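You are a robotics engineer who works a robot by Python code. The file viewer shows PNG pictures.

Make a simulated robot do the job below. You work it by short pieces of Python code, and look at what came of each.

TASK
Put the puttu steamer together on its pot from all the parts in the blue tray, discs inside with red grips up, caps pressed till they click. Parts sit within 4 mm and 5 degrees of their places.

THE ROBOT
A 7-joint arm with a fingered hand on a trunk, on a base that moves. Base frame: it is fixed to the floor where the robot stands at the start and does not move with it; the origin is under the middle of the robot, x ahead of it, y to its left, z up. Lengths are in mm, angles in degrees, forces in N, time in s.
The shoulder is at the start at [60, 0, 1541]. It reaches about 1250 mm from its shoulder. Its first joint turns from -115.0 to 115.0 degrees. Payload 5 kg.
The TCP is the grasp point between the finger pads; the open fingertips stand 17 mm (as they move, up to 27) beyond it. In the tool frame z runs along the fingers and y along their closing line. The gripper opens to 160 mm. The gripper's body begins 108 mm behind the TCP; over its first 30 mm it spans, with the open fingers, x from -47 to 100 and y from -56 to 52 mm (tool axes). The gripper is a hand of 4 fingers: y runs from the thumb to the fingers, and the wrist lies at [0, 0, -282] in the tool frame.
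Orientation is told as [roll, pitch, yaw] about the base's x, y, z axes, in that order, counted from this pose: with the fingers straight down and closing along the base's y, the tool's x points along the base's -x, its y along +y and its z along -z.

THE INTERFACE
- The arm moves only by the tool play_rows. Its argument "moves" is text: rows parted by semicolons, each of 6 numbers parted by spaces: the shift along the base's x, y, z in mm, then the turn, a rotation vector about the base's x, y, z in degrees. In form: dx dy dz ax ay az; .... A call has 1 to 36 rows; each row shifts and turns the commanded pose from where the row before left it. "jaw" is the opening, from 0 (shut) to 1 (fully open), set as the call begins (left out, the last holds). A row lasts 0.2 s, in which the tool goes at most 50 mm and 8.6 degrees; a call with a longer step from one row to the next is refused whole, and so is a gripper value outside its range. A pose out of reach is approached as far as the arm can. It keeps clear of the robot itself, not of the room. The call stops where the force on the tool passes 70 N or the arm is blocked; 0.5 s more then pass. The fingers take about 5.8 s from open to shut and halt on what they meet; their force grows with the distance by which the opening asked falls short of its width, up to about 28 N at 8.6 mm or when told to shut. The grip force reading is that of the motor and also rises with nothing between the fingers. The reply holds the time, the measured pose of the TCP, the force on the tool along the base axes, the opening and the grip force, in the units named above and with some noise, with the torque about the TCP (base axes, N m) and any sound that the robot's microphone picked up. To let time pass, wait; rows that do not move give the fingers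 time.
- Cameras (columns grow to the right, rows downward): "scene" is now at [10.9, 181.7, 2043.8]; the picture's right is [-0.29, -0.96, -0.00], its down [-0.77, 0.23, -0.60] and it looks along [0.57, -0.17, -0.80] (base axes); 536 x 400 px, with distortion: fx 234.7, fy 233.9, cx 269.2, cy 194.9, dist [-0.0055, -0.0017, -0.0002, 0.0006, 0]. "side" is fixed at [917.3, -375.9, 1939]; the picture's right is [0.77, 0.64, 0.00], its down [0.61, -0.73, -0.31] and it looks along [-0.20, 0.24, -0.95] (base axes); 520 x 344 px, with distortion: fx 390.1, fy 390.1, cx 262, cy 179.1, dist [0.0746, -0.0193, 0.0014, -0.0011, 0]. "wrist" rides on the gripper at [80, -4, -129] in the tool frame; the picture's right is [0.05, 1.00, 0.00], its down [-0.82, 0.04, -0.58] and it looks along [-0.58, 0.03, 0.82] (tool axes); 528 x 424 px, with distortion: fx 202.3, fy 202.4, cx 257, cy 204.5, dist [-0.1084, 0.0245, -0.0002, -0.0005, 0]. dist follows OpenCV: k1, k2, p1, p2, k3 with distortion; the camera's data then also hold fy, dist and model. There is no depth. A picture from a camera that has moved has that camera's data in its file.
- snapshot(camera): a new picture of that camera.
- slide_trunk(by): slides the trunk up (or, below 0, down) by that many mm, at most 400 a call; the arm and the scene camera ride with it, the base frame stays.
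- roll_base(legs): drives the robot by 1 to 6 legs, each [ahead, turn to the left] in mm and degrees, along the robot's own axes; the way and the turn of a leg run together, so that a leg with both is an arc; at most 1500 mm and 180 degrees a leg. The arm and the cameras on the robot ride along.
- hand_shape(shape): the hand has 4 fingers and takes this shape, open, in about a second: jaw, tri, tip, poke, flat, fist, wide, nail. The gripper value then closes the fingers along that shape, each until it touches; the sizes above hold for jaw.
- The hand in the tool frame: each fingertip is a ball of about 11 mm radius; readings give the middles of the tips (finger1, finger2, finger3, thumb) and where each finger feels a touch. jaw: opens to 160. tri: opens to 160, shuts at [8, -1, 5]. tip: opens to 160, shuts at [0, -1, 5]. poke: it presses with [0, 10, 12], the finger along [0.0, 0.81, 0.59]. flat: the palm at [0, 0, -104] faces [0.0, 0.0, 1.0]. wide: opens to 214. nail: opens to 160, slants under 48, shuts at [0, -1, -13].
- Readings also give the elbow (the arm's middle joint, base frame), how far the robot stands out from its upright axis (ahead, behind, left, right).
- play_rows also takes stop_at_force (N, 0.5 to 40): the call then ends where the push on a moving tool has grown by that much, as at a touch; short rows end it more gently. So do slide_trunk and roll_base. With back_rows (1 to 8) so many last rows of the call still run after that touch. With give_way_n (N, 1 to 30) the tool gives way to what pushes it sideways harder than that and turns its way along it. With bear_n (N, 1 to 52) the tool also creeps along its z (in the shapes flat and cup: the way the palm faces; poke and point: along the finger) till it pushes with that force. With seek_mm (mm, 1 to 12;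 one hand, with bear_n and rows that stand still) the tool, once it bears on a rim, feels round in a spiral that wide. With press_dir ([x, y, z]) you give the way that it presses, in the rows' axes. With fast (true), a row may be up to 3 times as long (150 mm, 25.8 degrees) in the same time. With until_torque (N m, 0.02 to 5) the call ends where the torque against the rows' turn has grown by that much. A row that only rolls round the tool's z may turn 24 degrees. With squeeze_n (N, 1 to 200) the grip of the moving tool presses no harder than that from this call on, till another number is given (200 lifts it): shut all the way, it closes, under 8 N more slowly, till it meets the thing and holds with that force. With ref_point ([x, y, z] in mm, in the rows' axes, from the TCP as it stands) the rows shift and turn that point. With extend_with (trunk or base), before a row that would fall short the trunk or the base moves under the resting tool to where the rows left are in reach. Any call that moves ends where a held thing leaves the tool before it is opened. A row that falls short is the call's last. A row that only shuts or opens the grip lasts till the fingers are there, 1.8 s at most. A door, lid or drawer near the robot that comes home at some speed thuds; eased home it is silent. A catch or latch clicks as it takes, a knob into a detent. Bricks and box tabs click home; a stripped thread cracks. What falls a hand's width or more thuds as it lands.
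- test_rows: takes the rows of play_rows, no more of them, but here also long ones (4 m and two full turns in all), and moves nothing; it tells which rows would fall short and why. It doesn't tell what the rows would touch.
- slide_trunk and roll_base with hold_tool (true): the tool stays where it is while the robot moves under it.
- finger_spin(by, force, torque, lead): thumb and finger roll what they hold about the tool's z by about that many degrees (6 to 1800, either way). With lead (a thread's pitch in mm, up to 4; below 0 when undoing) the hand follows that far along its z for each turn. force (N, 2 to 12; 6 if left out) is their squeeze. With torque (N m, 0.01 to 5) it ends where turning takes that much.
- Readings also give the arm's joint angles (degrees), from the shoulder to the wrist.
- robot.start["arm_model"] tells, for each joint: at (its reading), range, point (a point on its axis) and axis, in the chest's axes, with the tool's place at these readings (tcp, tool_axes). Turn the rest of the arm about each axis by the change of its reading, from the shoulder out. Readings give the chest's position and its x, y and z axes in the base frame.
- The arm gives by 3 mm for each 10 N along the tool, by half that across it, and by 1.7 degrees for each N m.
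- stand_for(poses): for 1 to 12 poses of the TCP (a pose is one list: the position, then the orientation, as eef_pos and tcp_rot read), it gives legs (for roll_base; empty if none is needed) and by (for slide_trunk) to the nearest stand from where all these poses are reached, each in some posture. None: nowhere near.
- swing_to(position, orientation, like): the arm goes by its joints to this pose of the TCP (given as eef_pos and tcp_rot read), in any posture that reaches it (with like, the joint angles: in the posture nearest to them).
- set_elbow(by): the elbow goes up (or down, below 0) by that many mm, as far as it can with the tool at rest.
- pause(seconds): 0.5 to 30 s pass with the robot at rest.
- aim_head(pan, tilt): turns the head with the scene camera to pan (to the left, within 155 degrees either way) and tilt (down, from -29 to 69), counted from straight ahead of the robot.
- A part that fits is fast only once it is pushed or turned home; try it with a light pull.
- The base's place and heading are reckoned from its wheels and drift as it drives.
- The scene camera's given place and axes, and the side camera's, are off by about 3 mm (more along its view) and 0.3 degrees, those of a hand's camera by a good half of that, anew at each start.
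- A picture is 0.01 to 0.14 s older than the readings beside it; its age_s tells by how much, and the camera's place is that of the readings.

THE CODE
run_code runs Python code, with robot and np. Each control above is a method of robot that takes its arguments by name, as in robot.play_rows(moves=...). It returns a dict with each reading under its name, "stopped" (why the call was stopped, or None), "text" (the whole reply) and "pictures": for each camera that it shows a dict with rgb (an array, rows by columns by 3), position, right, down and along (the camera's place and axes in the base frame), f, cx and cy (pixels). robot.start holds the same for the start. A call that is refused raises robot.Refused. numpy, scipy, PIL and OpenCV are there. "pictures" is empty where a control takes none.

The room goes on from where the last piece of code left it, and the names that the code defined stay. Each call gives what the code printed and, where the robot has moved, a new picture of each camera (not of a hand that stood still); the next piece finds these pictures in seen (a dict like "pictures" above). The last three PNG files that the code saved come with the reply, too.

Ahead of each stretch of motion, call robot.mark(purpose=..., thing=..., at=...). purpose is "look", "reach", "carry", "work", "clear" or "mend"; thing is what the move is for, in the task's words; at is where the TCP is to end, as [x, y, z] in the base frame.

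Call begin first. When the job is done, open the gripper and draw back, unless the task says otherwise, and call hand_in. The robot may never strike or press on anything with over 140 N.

Request:
begin()

```text
The code runs in /workdir/runs/start0.
time: 0.0
eef_pos: [537.6, -529.6, 1180.2]
tcp_rot: [0.0, -0.1, 0.0]
force: [0.7, -0.3, -1.0]
torque: [-0.01, 0.02, 0.01]
width: 160.0
finger_force: 0.0
shape: jaw
fingertips: [[29.9, 89.8, 6.6], [-0.1, 90.2, 6.2], [-29.8, 89.9, 7.8], [0.8, -91.8, 4.2]]
joint angles: [56.4, 52.1, 11.7, 94.4, -16.0, 35.1, -125.9]
elbow: [298.3, -345.2, 1814.4]
trunk travel left (down, up): [-896.0, 94.0]
robot x, y, heading: [-3.5, 3.1, 0.2]
stands out: [605.0, 310.0, 350.0, 638.0]
chest position: [0.7, -0.6, 1541.9]
chest axes: [[1.0, 0.0, -0.0001], [0.0, 1.0, 0.0002], [0.0001, -0.0002, 1.0]]
head pan, tilt: [-16.7, 53.3]
at 0 s; pictures: scene, wrist, side
```

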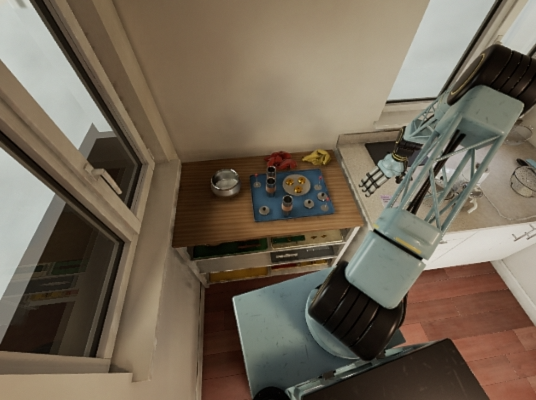

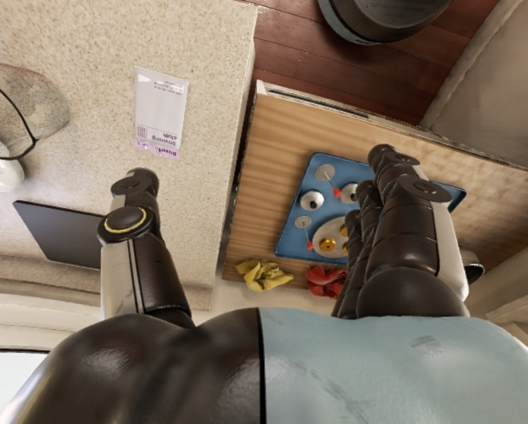

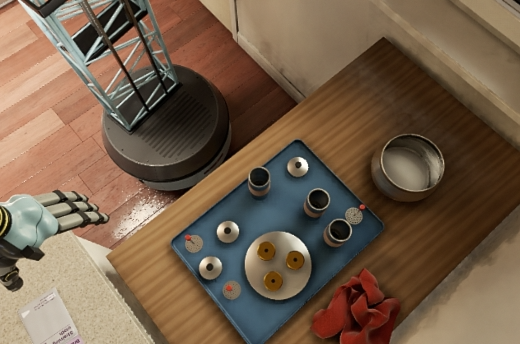

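```python
from PIL import Image
import cv2, json
print(robot.start.keys())
print(robot.start['text'])
print(robot.start['arm_model'])
P=robot.start['pictures']
for k,v in P.items():
    print(k,{a:(b if a!='rgb' else b.shape) for a,b in v.items()})
def up(pic,box,s,name):
    im=pic['rgb'] if isinstance(pic,dict) else pic
    x0,y0,x1,y1=box
    c=cv2.resize(im[y0:y1,x0:x1],None,fx=s,fy=s,interpolation=cv2.INTER_CUBIC)
    Image.fromarray(c).save(name)
up(P['side'],(160,110,460,344),4,'a.png')
up(P['scene'],(195,140,355,235),8,'b.png')
up(P['wrist'],(260,130,500,310),5,'c.png')
```

```text
dict_keys(['stopped', 'text', 'time', 'eef_pos', 'tcp_rot', 'force', 'torque', 'width', 'finger_force', 'shape', 'fingertips', 'joint angles', 'elbow', 'trunk travel left (down, up)', 'robot x, y, heading', 'stands out', 'chest position', 'chest axes', 'head pan, tilt', 'pictures', 'arm_model'])
time: 0.0
eef_pos: [537.6, -529.6, 1180.2]
tcp_rot: [0.0, -0.1, 0.0]
force: [0.7, -0.3, -1.0]
torque: [-0.01, 0.02, 0.01]
width: 160.0
finger_force: 0.0
shape: jaw
fingertips: [[29.9, 89.8, 6.6], [-0.1, 90.2, 6.2], [-29.8, 89.9, 7.8], [0.8, -91.8, 4.2]]
joint angles: [56.4, 52.1, 11.7, 94.4, -16.0, 35.1, -125.9]
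elbow: [298.3, -345.2, 1814.4]
trunk travel left (down, up): [-896.0, 94.0]
robot x, y, heading: [-3.5, 3.1, 0.2]
stands out: [605.0, 310.0, 350.0, 638.0]
chest position: [0.7, -0.6, 1541.9]
chest axes: [[1.0, 0.0, -0.0001], [0.0, 1.0, 0.0002], [0.0001, -0.0002, 1.0]]
head pan, tilt: [-16.7, 53.3]
{'at': [56.37, 52.11, 11.71, 94.37, -16.04, 35.15, -125.87], 'range': [[-112.0, 112.0], [-18.0, 155.0], [-147.0, 147.0], [2.0, 147.0], [-164.0, 164.0], [-115.0, 115.0], [-172.0, 172.0]], 'point': [[59.9, 0.2, -99.9], [59.9, 0.3, 0.1], [125.3, -98.1, 92.1], [299.8, -344.5, 273.4], [389.2, -423.8, 176.8], [535.6, -529.4, -79.3], [535.7, -529.4, -149.3]], 'axis': [[0.0001, -0.0002, -1.0], [0.8326, 0.5539, 0.0], [0.4371, -0.657, 0.6143], [0.7462, 0.6462, 0.1601], [0.4674, -0.3372, -0.8172], [0.5861, 0.8102, 0.0009], [0.0012, 0.0003, -1.0]], 'slides': [False, False, False, False, False, False, False], 'tcp': [536.0, -529.3, -361.0], 'tool_axes': [[-1.0, 0.0002, -0.0012], [0.0002, 1.0, 0.0003], [0.0012, 0.0003, -1.0]]}
scene {'position': array([  10.9,  181.7, 2043.8]), 'right': array([-2.867e-01, -9.580e-01, -1.000e-04]), 'down': array([-0.7678,  0.2298, -0.5981]), 'along': array([ 0.573 , -0.1713, -0.8014]), 'f': 234.7, 'cx': 269.2, 'cy': 194.9, 'fy': 233.9, 'dist': array([-0.0055, -0.0017, -0.0002,  0.0006,  0.    ]), 'model': 'radial', 'age_s': 0.029, 'rgb': (400, 536, 3)}
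wrist {'position': array([ 456.9, -534.9, 1308. ]), 'right': array([-5.210e-02,  9.987e-01,  8.000e-04]), 'down': array([0.8142, 0.0422, 0.579 ]), 'along': array([ 0.5783,  0.0308, -0.8153]), 'f': 202.3, 'cx': 257.0, 'cy': 204.5, 'fy': 202.4, 'dist': array([-0.1084,  0.0245, -0.0002, -0.0005,  0.    ]), 'model': 'radial', 'age_s': 0.048, 'rgb': (424, 528, 3)}
side {'position': array([ 917.3, -375.9, 1939. ]), 'right': array([0.7668, 0.6419, 0.    ]), 'down': array([ 0.6092, -0.7278, -0.3148]), 'along': array([-0.202 ,  0.2414, -0.9492]), 'f': 390.1, 'cx': 262.0, 'cy': 179.1, 'fy': 390.1, 'dist': array([ 0.0746, -0.0193,  0.0014, -0.0011,  0.    ]), 'model': 'radial', 'age_s': 0.045, 'rgb': (344, 520, 3)}
at 0 s; pictures: a.png, b.png, c.png
```

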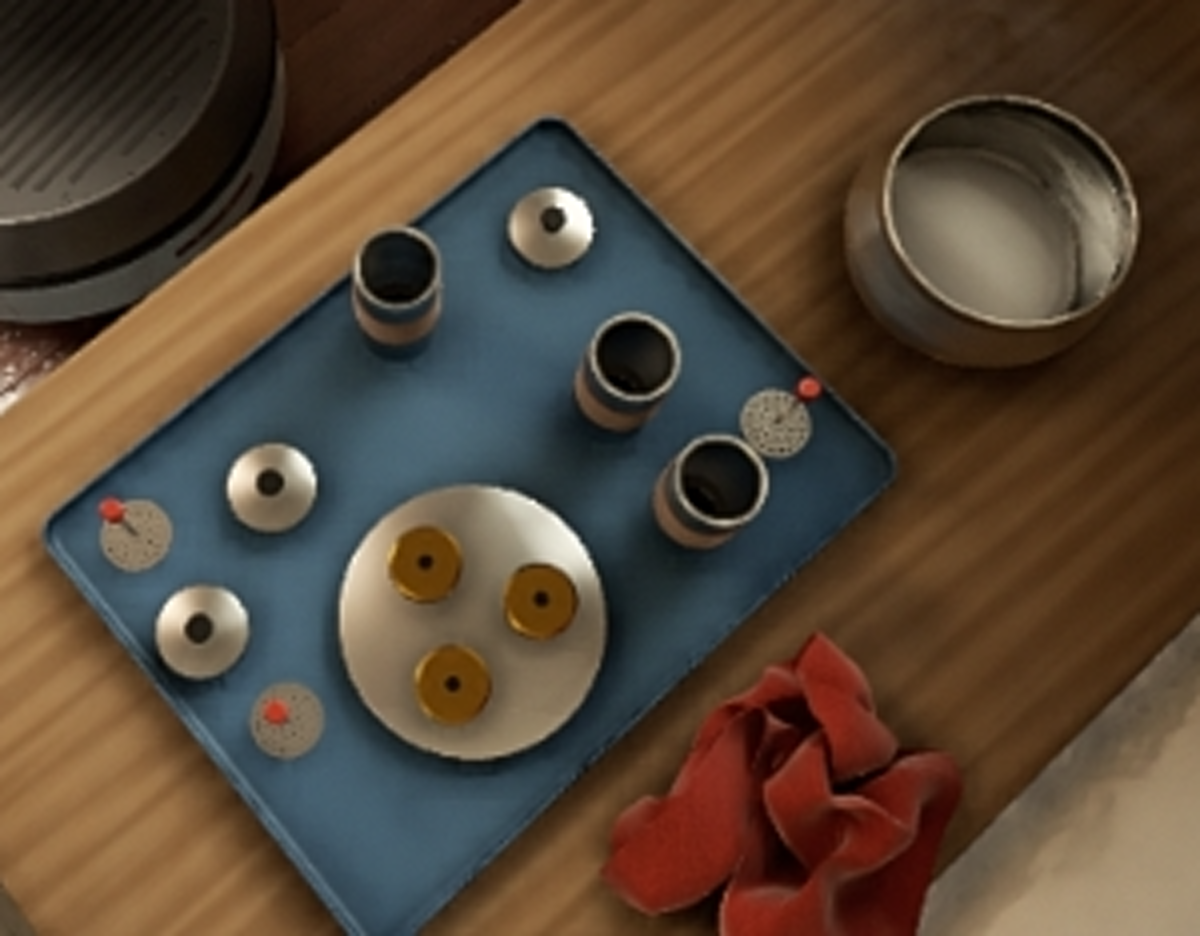

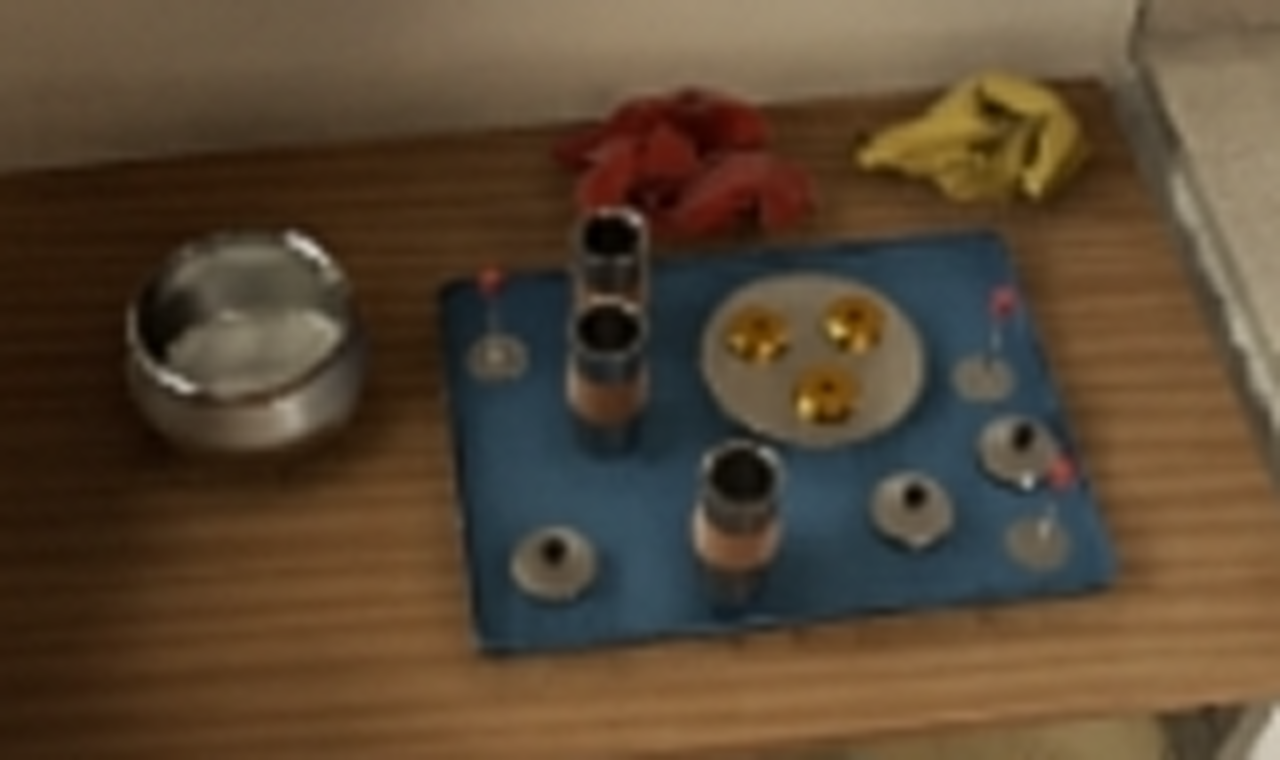

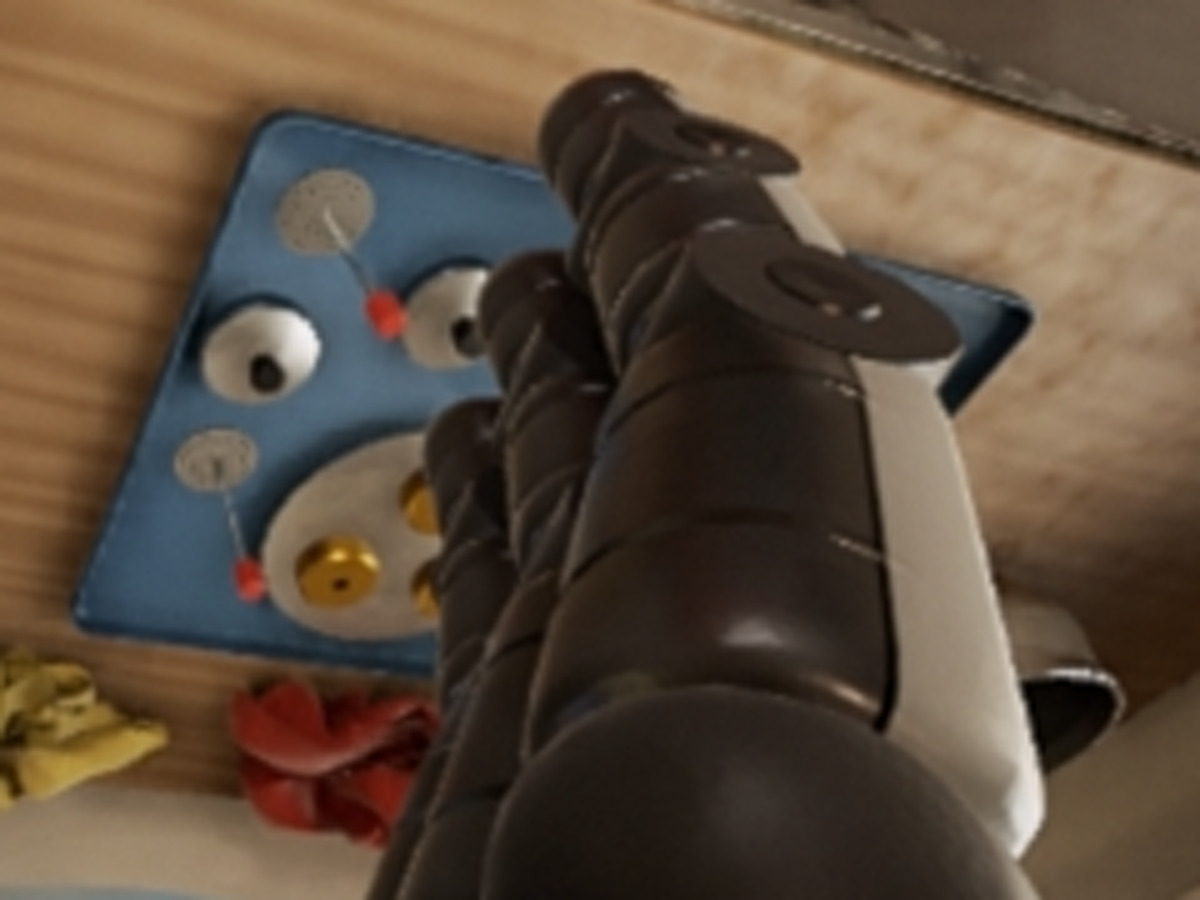

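```python
from scipy.optimize import least_squares
from scipy.spatial.transform import Rotation as Rot
def Kmat(p): return np.array([[p['f'],0,p['cx']],[0,p.get('fy',p['f']),p['cy']],[0,0,1.]])
def Rm(p):
    R=np.array([p['right'],p['down'],p['along']],float)
    u,s,vt=np.linalg.svd(R); return u@vt
def ray(p,uv):
    q=cv2.undistortPointsIter(np.array([[uv]],float),Kmat(p),np.array(p['dist'],float),None,None,(cv2.TERM_CRITERIA_COUNT|cv2.TERM_CRITERIA_EPS,100,1e-9))[0,0]
    d=Rm(p).T@np.array([q[0],q[1],1.]); return np.array(p['position'],float),d/np.linalg.norm(d)
def proj(p,X):
    X=np.atleast_2d(np.array(X,float))
    c=(X-p['position'])@Rm(p).T
    x=c[:,0]/c[:,2];y=c[:,1]/c[:,2]
    k1,k2,p1,p2,k3=p['dist'];r2=x*x+y*y
    k=1+k1*r2+k2*r2**2+k3*r2**3
    xd=x*k+2*p1*x*y+p2*(r2+2*x*x);yd=y*k+p1*(r2+2*y*y)+2*p2*x*y
    return np.stack([p['f']*xd+p['cx'],p.get('fy',p['f'])*yd+p['cy']],1)
def onz(p,uv,z):
    o,d=ray(p,uv); return o+d*(z-o[2])/d[2]
def tri(obs):
    A=np.zeros((3,3));b=np.zeros(3);rs=[]
    for p,uv in obs:
        o,d=ray(p,uv);M=np.eye(3)-np.outer(d,d);A+=M;b+=M@o;rs.append((o,M))
    X=np.linalg.solve(A,b)
    return X,[round(float(np.linalg.norm(M@(X-o))),1) for o,M in rs]
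def avg(cam,n=8):
    ims=[];ps=[]
    for i in range(n):
        p=robot.snapshot(camera=cam)['pictures'][cam]; ims.append(p['rgb'].astype(float)); ps.append(p)
    q=dict(p); q['rgbf']=np.mean(ims,0); q['rgb']=np.clip(q['rgbf']+.5,0,255).astype(np.uint8)
    for k in ('position','right','down','along'): q[k]=np.mean([a[k] for a in ps],0)
    return q
def U(x,y,box,s): return (box[0]+(x+.5)/s-.5, box[1]+(y+.5)/s-.5)
np.set_printoptions(precision=1,suppress=True,linewidth=150)
S0=avg('side');C0=avg('scene');W0=avg('wrist')
bs=(160,110);bc=(195,140);bw=(260,130)
pts={
'capA':((553,219),(553,549),None),
'capB':((269,482),(914,494),(465,338)),
'capC':((198,627),(1022,435),(266,374)),
'gripA':((809,388),(490,279),None),
'gripB':((111,511),(1060,469),(386,315)),
'gripC':((274,712),(1003,300),(250,580)),
'discA':((776,423),(497,357),None),
'discB':((136,535),(1037,544),(326,212)),
'discC':((287,720),(983,379),(216,460)),
'tubeA':((397,266),(741,473),None),
'tubeB':((634,356),(609,327),None),
'tubeC':((721,478),(611,236),None),
'noz1':((425,562),(827,386),None),
'noz2':((541,599),(759,326),None),
'noz3':((452,684),(854,316),(341,583)),
'lid':((472,622),(813,358),None),
'pot':((1011,210),(243,314),None),
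'tray1':((551,117),(478,655),(1030,305)),
'tray2':((44,535),(1115,585),(275,115)),
'tray3':((898,465),(440,284),None),
}
for k,(a,b,c) in pts.items():
    o=[(S0,U(*a,bs,4)),(C0,U(*b,bc,8))]
    print(k,*tri(o),end=' | ')
    if c: print(*tri(o+[(W0,U(*c,bw,5))]),end='')
    print()
up(S0,(160,130,400,344),5,'a.png')
up(C0,(200,155,340,230),9,'b.png')
up(S0,(355,120,465,215),10,'c.png')
```

```text
capA [746.6  -7.6 894.3] [3.1, 3.1] | 
capB [ 716.9 -279.8  894.8] [2.9, 2.9] | [ 716.8 -280.   893.6] [2.7, 3.2, 0.7]
capC [ 744.8 -380.4  894.8] [2.9, 2.9] | [ 744.  -379.6  894.9] [3.4, 2.8, 1.9]
gripA [955.2 -17.8 963.7] [3.0, 3.0] | 
gripB [ 666.4 -361.9  961.2] [3.5, 3.5] | [ 665.6 -361.1  961.7] [4.0, 3.4, 1.8]
gripC [ 824.6 -387.5  962.2] [2.9, 2.9] | [ 823.5 -386.2  961.8] [3.7, 2.7, 2.9]
discA [955.5 -18.8 868.6] [2.6, 2.6] | 
discB [ 665.7 -362.5  865.5] [2.8, 2.8] | [ 664.8 -361.   867.8] [4.0, 2.2, 2.3]
discC [ 824.9 -387.7  865.3] [2.3, 2.3] | [ 823.9 -386.1  867. ] [3.4, 1.6, 2.3]
tubeA [ 706.3 -132.3  994.3] [2.6, 2.6] | 
tubeB [858.3 -83.  994.7] [2.2, 2.2] | 
tubeC [ 945.3 -110.6  994.4] [1.9, 1.9] | 
noz1 [ 831.8 -253.7  895.9] [2.7, 2.7] | 
noz2 [ 905.4 -223.4  895.4] [2.4, 2.4] | 
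noz3 [ 895.  -301.7  893.1] [3.1, 3.1] | [ 893.9 -300.5  894.3] [3.9, 2.6, 2.1]
lid [ 879.  -261.7  872.5] [2.2, 2.2] | 
pot [985.9 171.7 952.4] [1.2, 1.2] | 
tray1 [690.6  64.8 867.8] [3.3, 3.3] | [690.3  64.9 868.9] [3.5, 3.2, 0.6]
tray2 [ 616.8 -402.9  863.7] [2.2, 2.2] | [ 616.  -399.4  869.9] [5.4, 1.7, 4.4]
tray3 [1035.8    7.7  879. ] [3.1, 3.1] |
at 0 s; pictures: a.png, b.png, c.png
```

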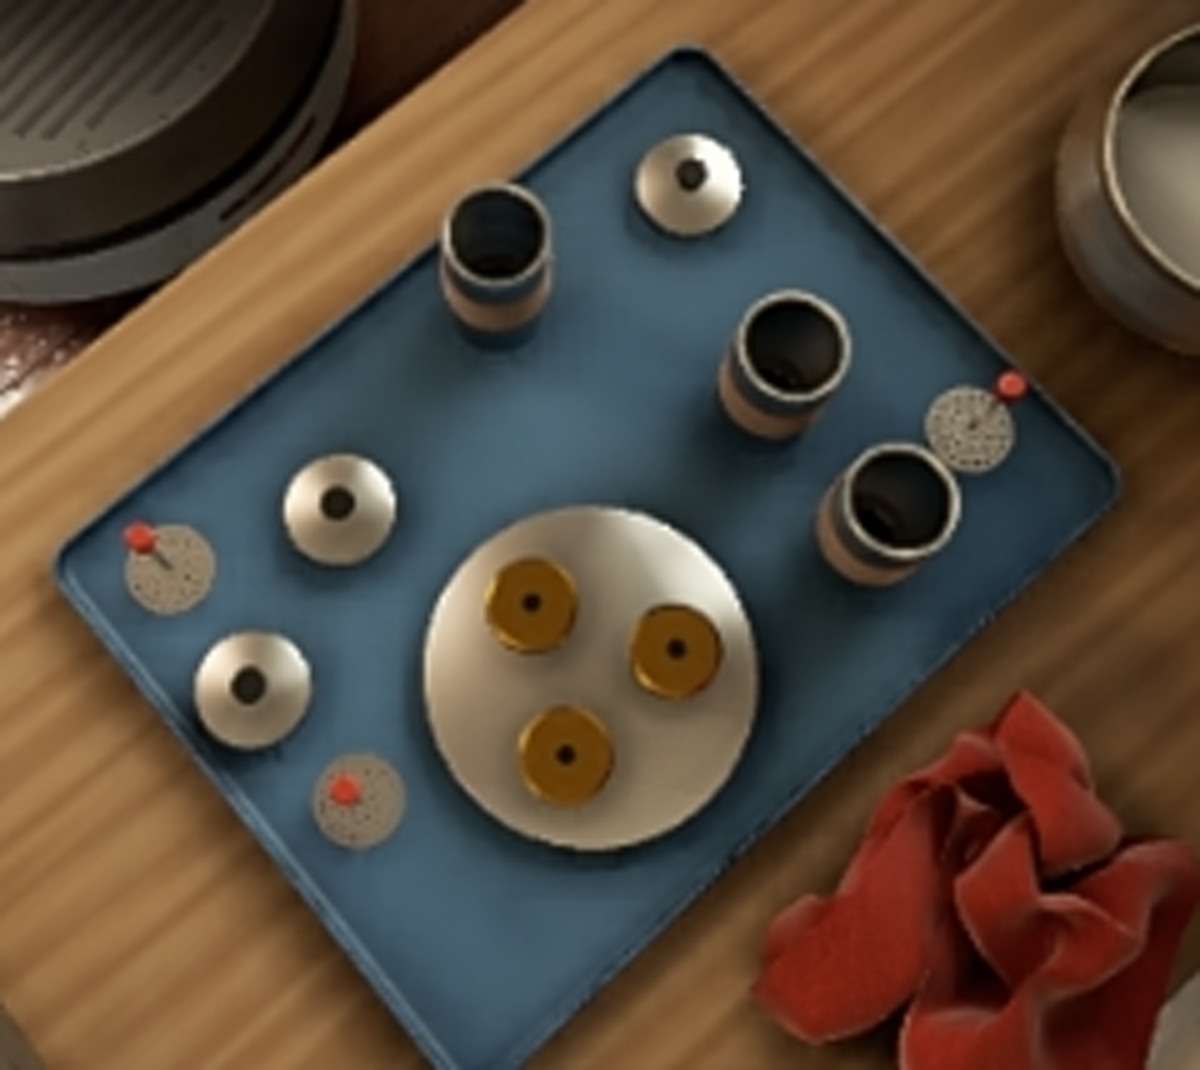

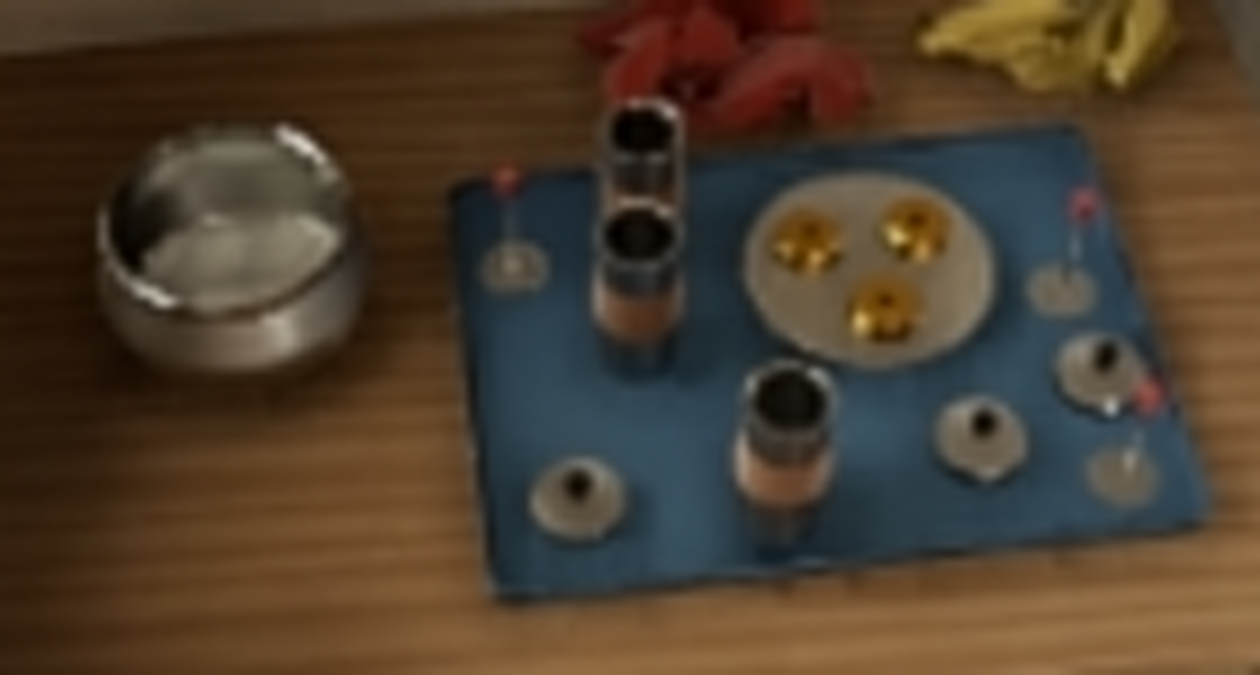

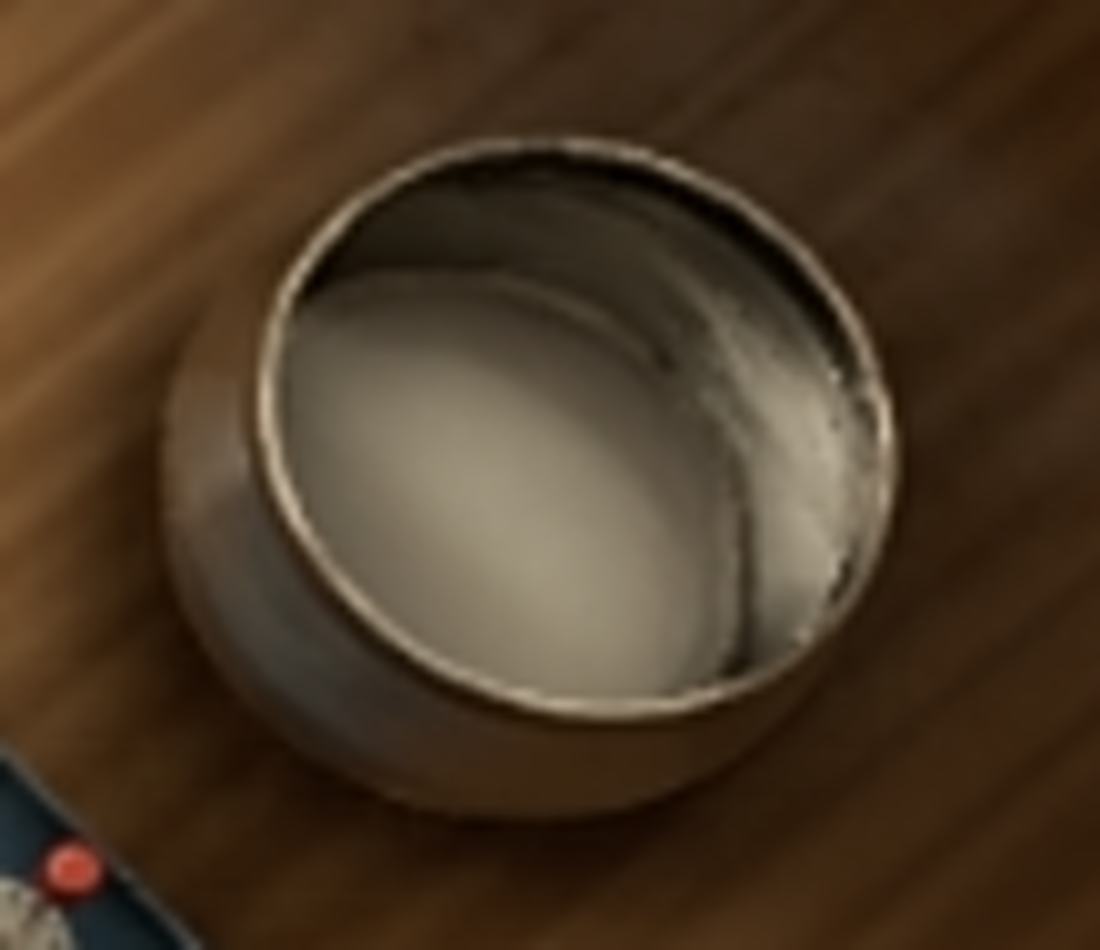

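```python
from scipy.ndimage import map_coordinates, gaussian_filter1d
def circ(c,r,n=72,a0=0,a1=360):
    a=np.radians(np.linspace(a0,a1,n,endpoint=False)); return np.stack([c[0]+r*np.cos(a),c[1]+r*np.sin(a),np.full(n,c[2])],1)
def samp(p,uv):
    im=p.get('rgbf',p['rgb']).astype(float)
    return np.stack([map_coordinates(im[...,k],[uv[:,1],uv[:,0]],order=3,mode='nearest') for k in range(3)],1)
def edgepts(p,c,r,w=5,mode='grad',n=72,a0=0,a1=360):
    A=np.radians(np.linspace(a0,a1,n,endpoint=False)); rr=np.linspace(r-w,r+w,61)
    X=np.array([[c[0]+q*np.cos(a),c[1]+q*np.sin(a),c[2]] for a in A for q in rr])
    uv=proj(p,X); s=samp(p,uv).reshape(n,61,3); uv=uv.reshape(n,61,2)
    if mode=='grad': g=np.linalg.norm(np.gradient(s,axis=1),axis=2)
    elif mode=='peak': g=s.sum(2)
    elif mode=='rise': g=np.gradient(s.sum(2),axis=1)
    elif mode=='fall': g=-np.gradient(s.sum(2),axis=1)
    elif mode=='rbfall': g=-np.gradient(s[...,0]-s[...,2],axis=1)
    i=g.argmax(1); ok=(i>1)&(i<59)
    return uv[np.arange(n),i][ok]
def fitz(p,uv,z):
    X=np.array([onz(p,u,z) for u in uv])[:,:2]
    c=X.mean(0); r=np.linalg.norm(X-c,axis=1).mean()
    s=least_squares(lambda v:np.linalg.norm(X-v[:2],axis=1)-v[2],[*c,r],loss='cauchy',f_scale=.5)
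    return np.array([s.x[0],s.x[1],z]),s.x[2],np.median(abs(s.fun))
def fitc(p,c,r,w=5,mode='grad',**k):
    for i in range(3):
        uv=edgepts(p,c,r,w,mode,**k); c,r,e=fitz(p,uv,c[2])
    return c,round(r,2),round(e,2),uv
side={}
for k,z,r,m,w in [('lid',875,91,'grad',6),('pot',952,85,'peak',7),('noz1',895,24,'rbfall',5),('noz2',895,24,'rbfall',5),('noz3',895,24,'rbfall',5),
  ('tubeA',994,26,'peak',4),('tubeB',994,26,'peak',4),('tubeC',994,26,'peak',4),('discA',867,24,'rbfall',4),('discB',867,24,'rbfall',4),('discC',867,24,'rbfall',4),
  ('capA',872,30,'fall',8),('capB',872,30,'fall',8),('capC',872,30,'fall',8),('gripA',962,7,'rbfall',4),('gripB',962,7,'rbfall',4),('gripC',962,7,'rbfall',4)]:
    c=onz(S0,U(*pts[k][0],bs,4),z); f=fitc(S0,c,r,w,m); side[k]=f; print(k,f[:3])
for k in ['capA','capB','capC']:
    c=onz(S0,U(*pts[k][0],bs,4),894); f=fitc(S0,c,8,4,'rise'); side['k'+k]=f; print('knob',k,f[:3])
for k in ['noz1','noz2','noz3']:
    c=onz(S0,U(*pts[k][0],bs,4),895); f=fitc(S0,c,5,3,'rise'); side['h'+k]=f; print('hole',k,f[:3])
print('table edge',[onz(S0,u,860) for u in [(108,254),(290,110),(386,38),(519,140)]])
print('base',[onz(S0,u,200) for u in [(229,130),(165,182)]])
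poses=[[1035,180,1130,0,0,0],[986,172,970,0,0,0],[955,-18,955,0,0,0],[666,-362,955,0,0,0],[745,-380,890,0,0,0],[1035,180,1260,0,0,0],[879,-262,890,0,0,0]]
print(robot.stand_for(poses=poses))
```

```text
lid (array([ 875.9, -261.4,  875. ]), np.float64(89.15), np.float64(0.22))
pot (array([983.1, 172. , 952. ]), np.float64(81.02), np.float64(0.28))
noz1 (array([ 830.3, -256.8,  895. ]), np.float64(24.23), np.float64(0.36))
noz2 (array([ 903.7, -227.6,  895. ]), np.float64(23.38), np.float64(0.31))
noz3 (array([ 893.1, -304.7,  895. ]), np.float64(24.31), np.float64(0.32))
tubeA (array([ 704.8, -134.7,  994. ]), np.float64(26.88), np.float64(0.35))
tubeB (array([857.4, -84.5, 994. ]), np.float64(26.71), np.float64(0.14))
tubeC (array([ 944.4, -113. ,  994. ]), np.float64(26.57), np.float64(0.26))
discA (array([953.7, -21.2, 867. ]), np.float64(24.16), np.float64(0.15))
discB (array([ 664.6, -364.7,  867. ]), np.float64(24.07), np.float64(0.12))
discC (array([ 823.5, -389.7,  867. ]), np.float64(23.73), np.float64(0.13))
capA (array([743.9,  -8.3, 872. ]), np.float64(30.44), np.float64(0.26))
capB (array([ 714.5, -281.5,  872. ]), np.float64(30.38), np.float64(0.25))
capC (array([ 742.8, -383.2,  872. ]), np.float64(30.41), np.float64(0.26))
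gripA (array([953.5, -19.8, 962. ]), np.float64(6.22), np.float64(0.16))
gripB (array([ 663.8, -364.1,  962. ]), np.float64(6.23), np.float64(0.13))
gripC (array([ 823.4, -389. ,  962. ]), np.float64(6.18), np.float64(0.15))
knob capA (array([744.7, -10.3, 894. ]), np.float64(9.14), np.float64(0.27))
knob capB (array([ 715.6, -282.1,  894. ]), np.float64(9.23), np.float64(0.14))
knob capC (array([ 743.7, -383.2,  894. ]), np.float64(9.23), np.float64(0.14))
hole noz1 (array([ 830.2, -255.7,  895. ]), np.float64(4.56), np.float64(0.1))
hole noz2 (array([ 904. , -225.4,  895. ]), np.float64(4.95), np.float64(0.1))
hole noz3 (array([ 893.3, -304.2,  895. ]), np.float64(4.7), np.float64(0.1))
table edge [array([ 505.4, -531.8,  860. ]), array([609.6, 126.6, 860. ]), array([686.5, 530. , 860. ]), array([1188.4,  476.3,  860. ])]
base [array([260.8, 156.9, 200. ]), array([ 209.5, -234.6,  200. ])]
{'stopped': None, 'text': 'legs: [[0.0, 18.4], [237.2, 0.0], [0.0, -18.4]]\nby: 0.0', 'legs': [[0.0, 18.4], [237.2, 0.0], [0.0, -18.4]], 'by': 0.0, 'pictures': {}}
at 0 s; pictures: scene, wrist, side
```

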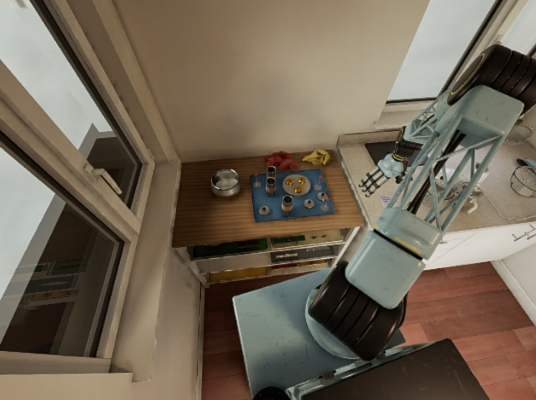

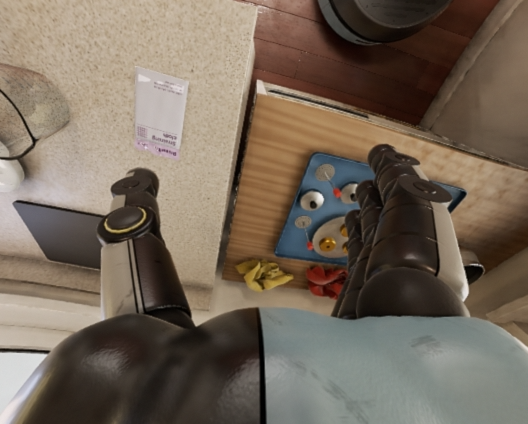

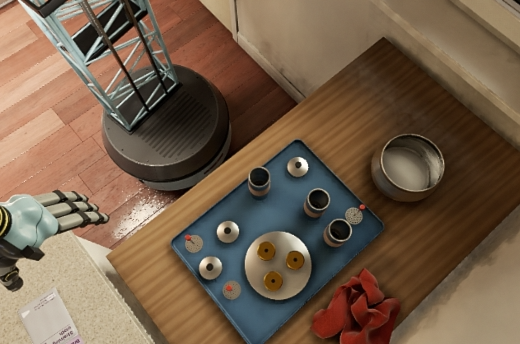

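```python
print('counter corner',onz(S0,(72,232),900),'back edge',[onz(C0,u,860) for u in [(195,161),(332,149)]])
robot.mark(purpose='reach',thing='steamer lid with nozzles',at=[698,-530,1180])
r=robot.roll_base(legs=[[160,0]])
print(r['text'])
for i in range(4):
    s=robot.snapshot(camera='wrist'); print(s['text'][:200], s['pictures']['wrist']['position'], s['pictures']['wrist']['along']*1000)
S1=avg('side');C1=avg('scene');W1=avg('wrist')
print(C1['position'],W1['position'])
```

```text
counter corner [ 406.1 -545.8  900. ] back edge [array([1294.9,  345. ,  860. ]), array([1130.5, -636.5,  860. ])]
time: 2.0
eef_pos: [694.6, -528.2, 1180.2]
tcp_rot: [0.0, -0.1, 0.0]
force: [-0.4, -0.4, 0.1]
torque: [0.02, -0.02, -0.02]
width: 160.0
finger_force: 0.1
shape: jaw
fingertips: [[29.9, 89.8, 6.6], [-0.1, 90.2, 6.2], [-29.8, 89.9, 7.8], [0.8, -91.8, 4.2]]
joint angles: [56.4, 52.1, 11.7, 94.4, -16.0, 35.2, -125.9]
elbow: [461.4, -343.3, 1814.4]
trunk travel left (down, up): [-896.0, 94.0]
robot x, y, heading: [160.3, 0.2, 0.1]
stands out: [605.0, 310.0, 350.0, 638.0]
chest position: [159.5, 0.6, 1541.2]
chest axes: [[1.0, 0.0006, 0.0003], [-0.0006, 1.0, 0.0001], [-0.0003, -0.0001, 1.0]]
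head pan, tilt: [-16.7, 53.2]
taken [ 615.8 -533.8 1308.2] [ 576.7   31.4 -816.4]
taken [ 615.8 -533.8 1308.2] [ 576.7   31.4 -816.4]
taken [ 615.8 -533.8 1308.2] [ 576.7   31.4 -816.4]
taken [ 615.8 -533.8 1308.2] [ 576.7   31.4 -816.4]
[ 169.5  182.8 2043.9] [ 615.8 -533.8 1308.2]
at 2 s; pictures: scene, wrist, side
```

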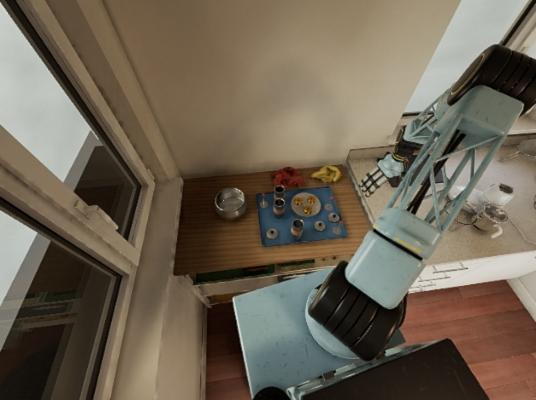

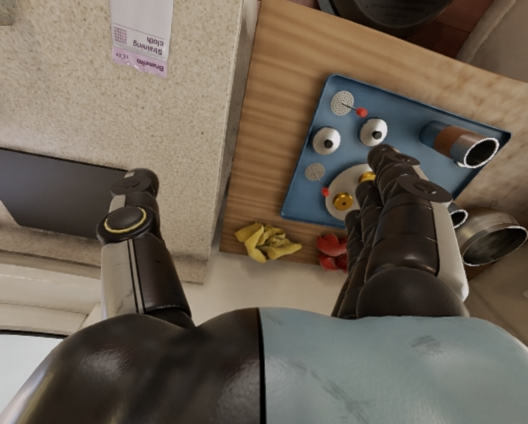

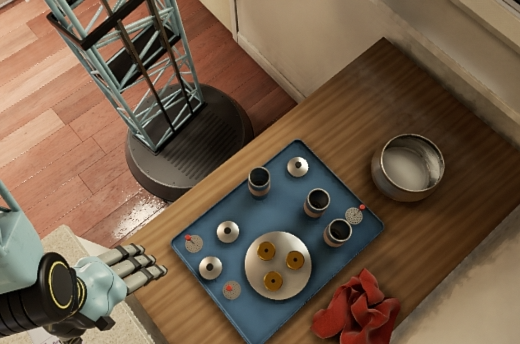

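```python
R0=np.diag([-1.,1,-1])
def Rof(rpy): return Rot.from_euler('xyz',rpy,degrees=True)
cmd={'p':np.array([695.5,-528.7,1180.2]),'R':Rof([0,-0.1,0])}
LOG=[]
def show(r,keys=('time','eef_pos','tcp_rot','force','torque','width','finger_force','fingertips','joint angles')):
    print(' | '.join(f'{k}: {r[k]}' for k in keys if k in r))
    skip=('time','eef_pos','tcp_rot','force:','torque:','width','finger_force','shape','fingertips','joint angles','elbow','trunk travel','robot x','stands out','chest','head pan')
    for l in r['text'].split('\n'):
        if not l.startswith(skip): print('  >',l)
    print('  cmd',cmd['p'],cmd['R'].as_euler('xyz',degrees=True),'stopped:',r['stopped'],'trunk',r.get('trunk travel left (down, up)'))
def bez(P,t):
    P=[np.array(p,float) for p in P]
    while len(P)>1: P=[a[None]*(1-t[:,None])+b[None]*t[:,None] if a.ndim==1 else a*(1-t[:,None])+b*t[:,None] for a,b in zip(P[:-1],P[1:])]
    return P[0]
def rounded(P,rad):
    P=[np.array(p,float) for p in P]; out=[P[0][None]]
    for i in range(1,len(P)-1):
        a,b,c=P[i-1],P[i],P[i+1]; la=np.linalg.norm(a-b); lc=np.linalg.norm(c-b)
        rr=rad[i-1] if hasattr(rad,'__len__') else rad
        da=min(rr,la*(1 if i==1 else .5)); dc=min(rr,lc*(1 if i==len(P)-2 else .5))
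        out.append(bez([b+(a-b)/la*da,b,b+(c-b)/lc*dc],np.linspace(0,1,30)))
    out.append(P[-1][None]); return np.vstack(out)
def plan(way,rpy=None,v=40,rad=50,rs=(0,1),n=None,w=8.0):
    Q=rounded([cmd['p']]+list(way),rad); s=np.r_[0,np.cumsum(np.linalg.norm(np.diff(Q,axis=0),axis=1))]; L=s[-1]
    rv=np.zeros(3) if rpy is None else (Rof(rpy)*cmd['R'].inv()).as_rotvec(degrees=True)
    for N in ([n] if n else range(1,37)):
        k=np.arange(N)+.5; wt=np.minimum(1,np.minimum(k,N-k)/2.5); u=np.r_[0,np.cumsum(wt)]/wt.sum()
        X=np.stack([np.interp(u*L,s,Q[:,j]) for j in range(3)],1)
        f=np.clip((u-rs[0])/(rs[1]-rs[0]),0,1)
        rows=np.hstack([np.diff(X,axis=0),np.diff(f)[:,None]*rv])
        if np.linalg.norm(rows[:,:3],axis=1).max()<=v and np.linalg.norm(rows[:,3:],axis=1).max()<=w: break
    return rows
def txt(rows): return '; '.join(' '.join(f'{x:.3f}' for x in r) for r in rows)
def play(rows,quiet=False,**k):
    global last
    rows=np.array(rows,float)
    r=robot.play_rows(moves=txt(rows),**k)
    if r['stopped'] or 'bear_n' in k or 'give_way_n' in k:
        for q in rows: cmd['R']=Rot.from_rotvec(q[3:],degrees=True)*cmd['R']
        if abs(rows[:,:2]).max()<1e-6 and 'seek_mm' not in k and 'give_way_n' not in k: cmd['p']=np.array([*cmd['p'][:2],r['eef_pos'][2]])
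        else: cmd['p']=np.array(r['eef_pos'],float)
        if abs(rows[:,3:]).max()>1e-6 or 'give_way_n' in k: cmd['R']=Rof(r['tcp_rot'])
    else:
        for q in rows:
            cmd['p']=cmd['p']+q[:3]; cmd['R']=Rot.from_rotvec(q[3:],degrees=True)*cmd['R']
    LOG.append((cmd['p'].copy(),{a:b for a,b in r.items() if a!='pictures'})); last=r
    if not quiet: show(r)
    return r
def go(way,rpy=None,v=40,rad=50,rs=(0,1),n=None,still=0,**k):
    rows=plan(way,rpy,v,rad,rs,n)
    if still: rows=np.vstack([rows,np.zeros((still,6))])
    return play(rows,**k)
def eY(yaw): return np.array([-np.sin(np.radians(yaw)),np.cos(np.radians(yaw)),0])
def eX(yaw): return -np.array([np.cos(np.radians(yaw)),np.sin(np.radians(yaw)),0])
robot.mark(purpose='reach',thing='steamer lid with nozzles',at=[881,-272,900])
r=go([[860,-300,1100],[881,-272,1000]],[0,0,22.4],rad=100,jaw=140/160)
W2=avg('wrist');S2=avg('side'); print(W2['position'], W2['position']-(cmd['R'].as_matrix()@R0@np.array([80,-4,-129])))
up(W2,(100,0,428,320),4,'a.png'); up(W1,(270,60,528,290),5,'b.png')
```

```text
time: 5.0 | eef_pos: [879.6, -271.9, 999.8] | tcp_rot: [-0.1, 0.1, 22.2] | force: [0.5, 0.1, -0.1] | torque: [0.05, -0.02, 0.01] | width: 138.6 | finger_force: 0.1 | fingertips: [[30.5, 81.1, 5.7], [-0.3, 81.4, 5.1], [-30.1, 80.6, 5.9], [-0.4, -82.3, 3.8]] | joint angles: [29.8, 69.5, 10.5, 86.2, -22.8, 26.5, -117.6]
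  > joints allow a turn about the tool's z of: [350.0, -80.0]
  cmd [ 881. -272. 1000.] [ 0.   0.  22.4] stopped: None trunk [-896.0, 94.0]
[ 807.4 -305.  1128.9] [ 879.8 -270.8  999.9]
at 5 s; pictures: scene, wrist, side, a.png, b.png
```

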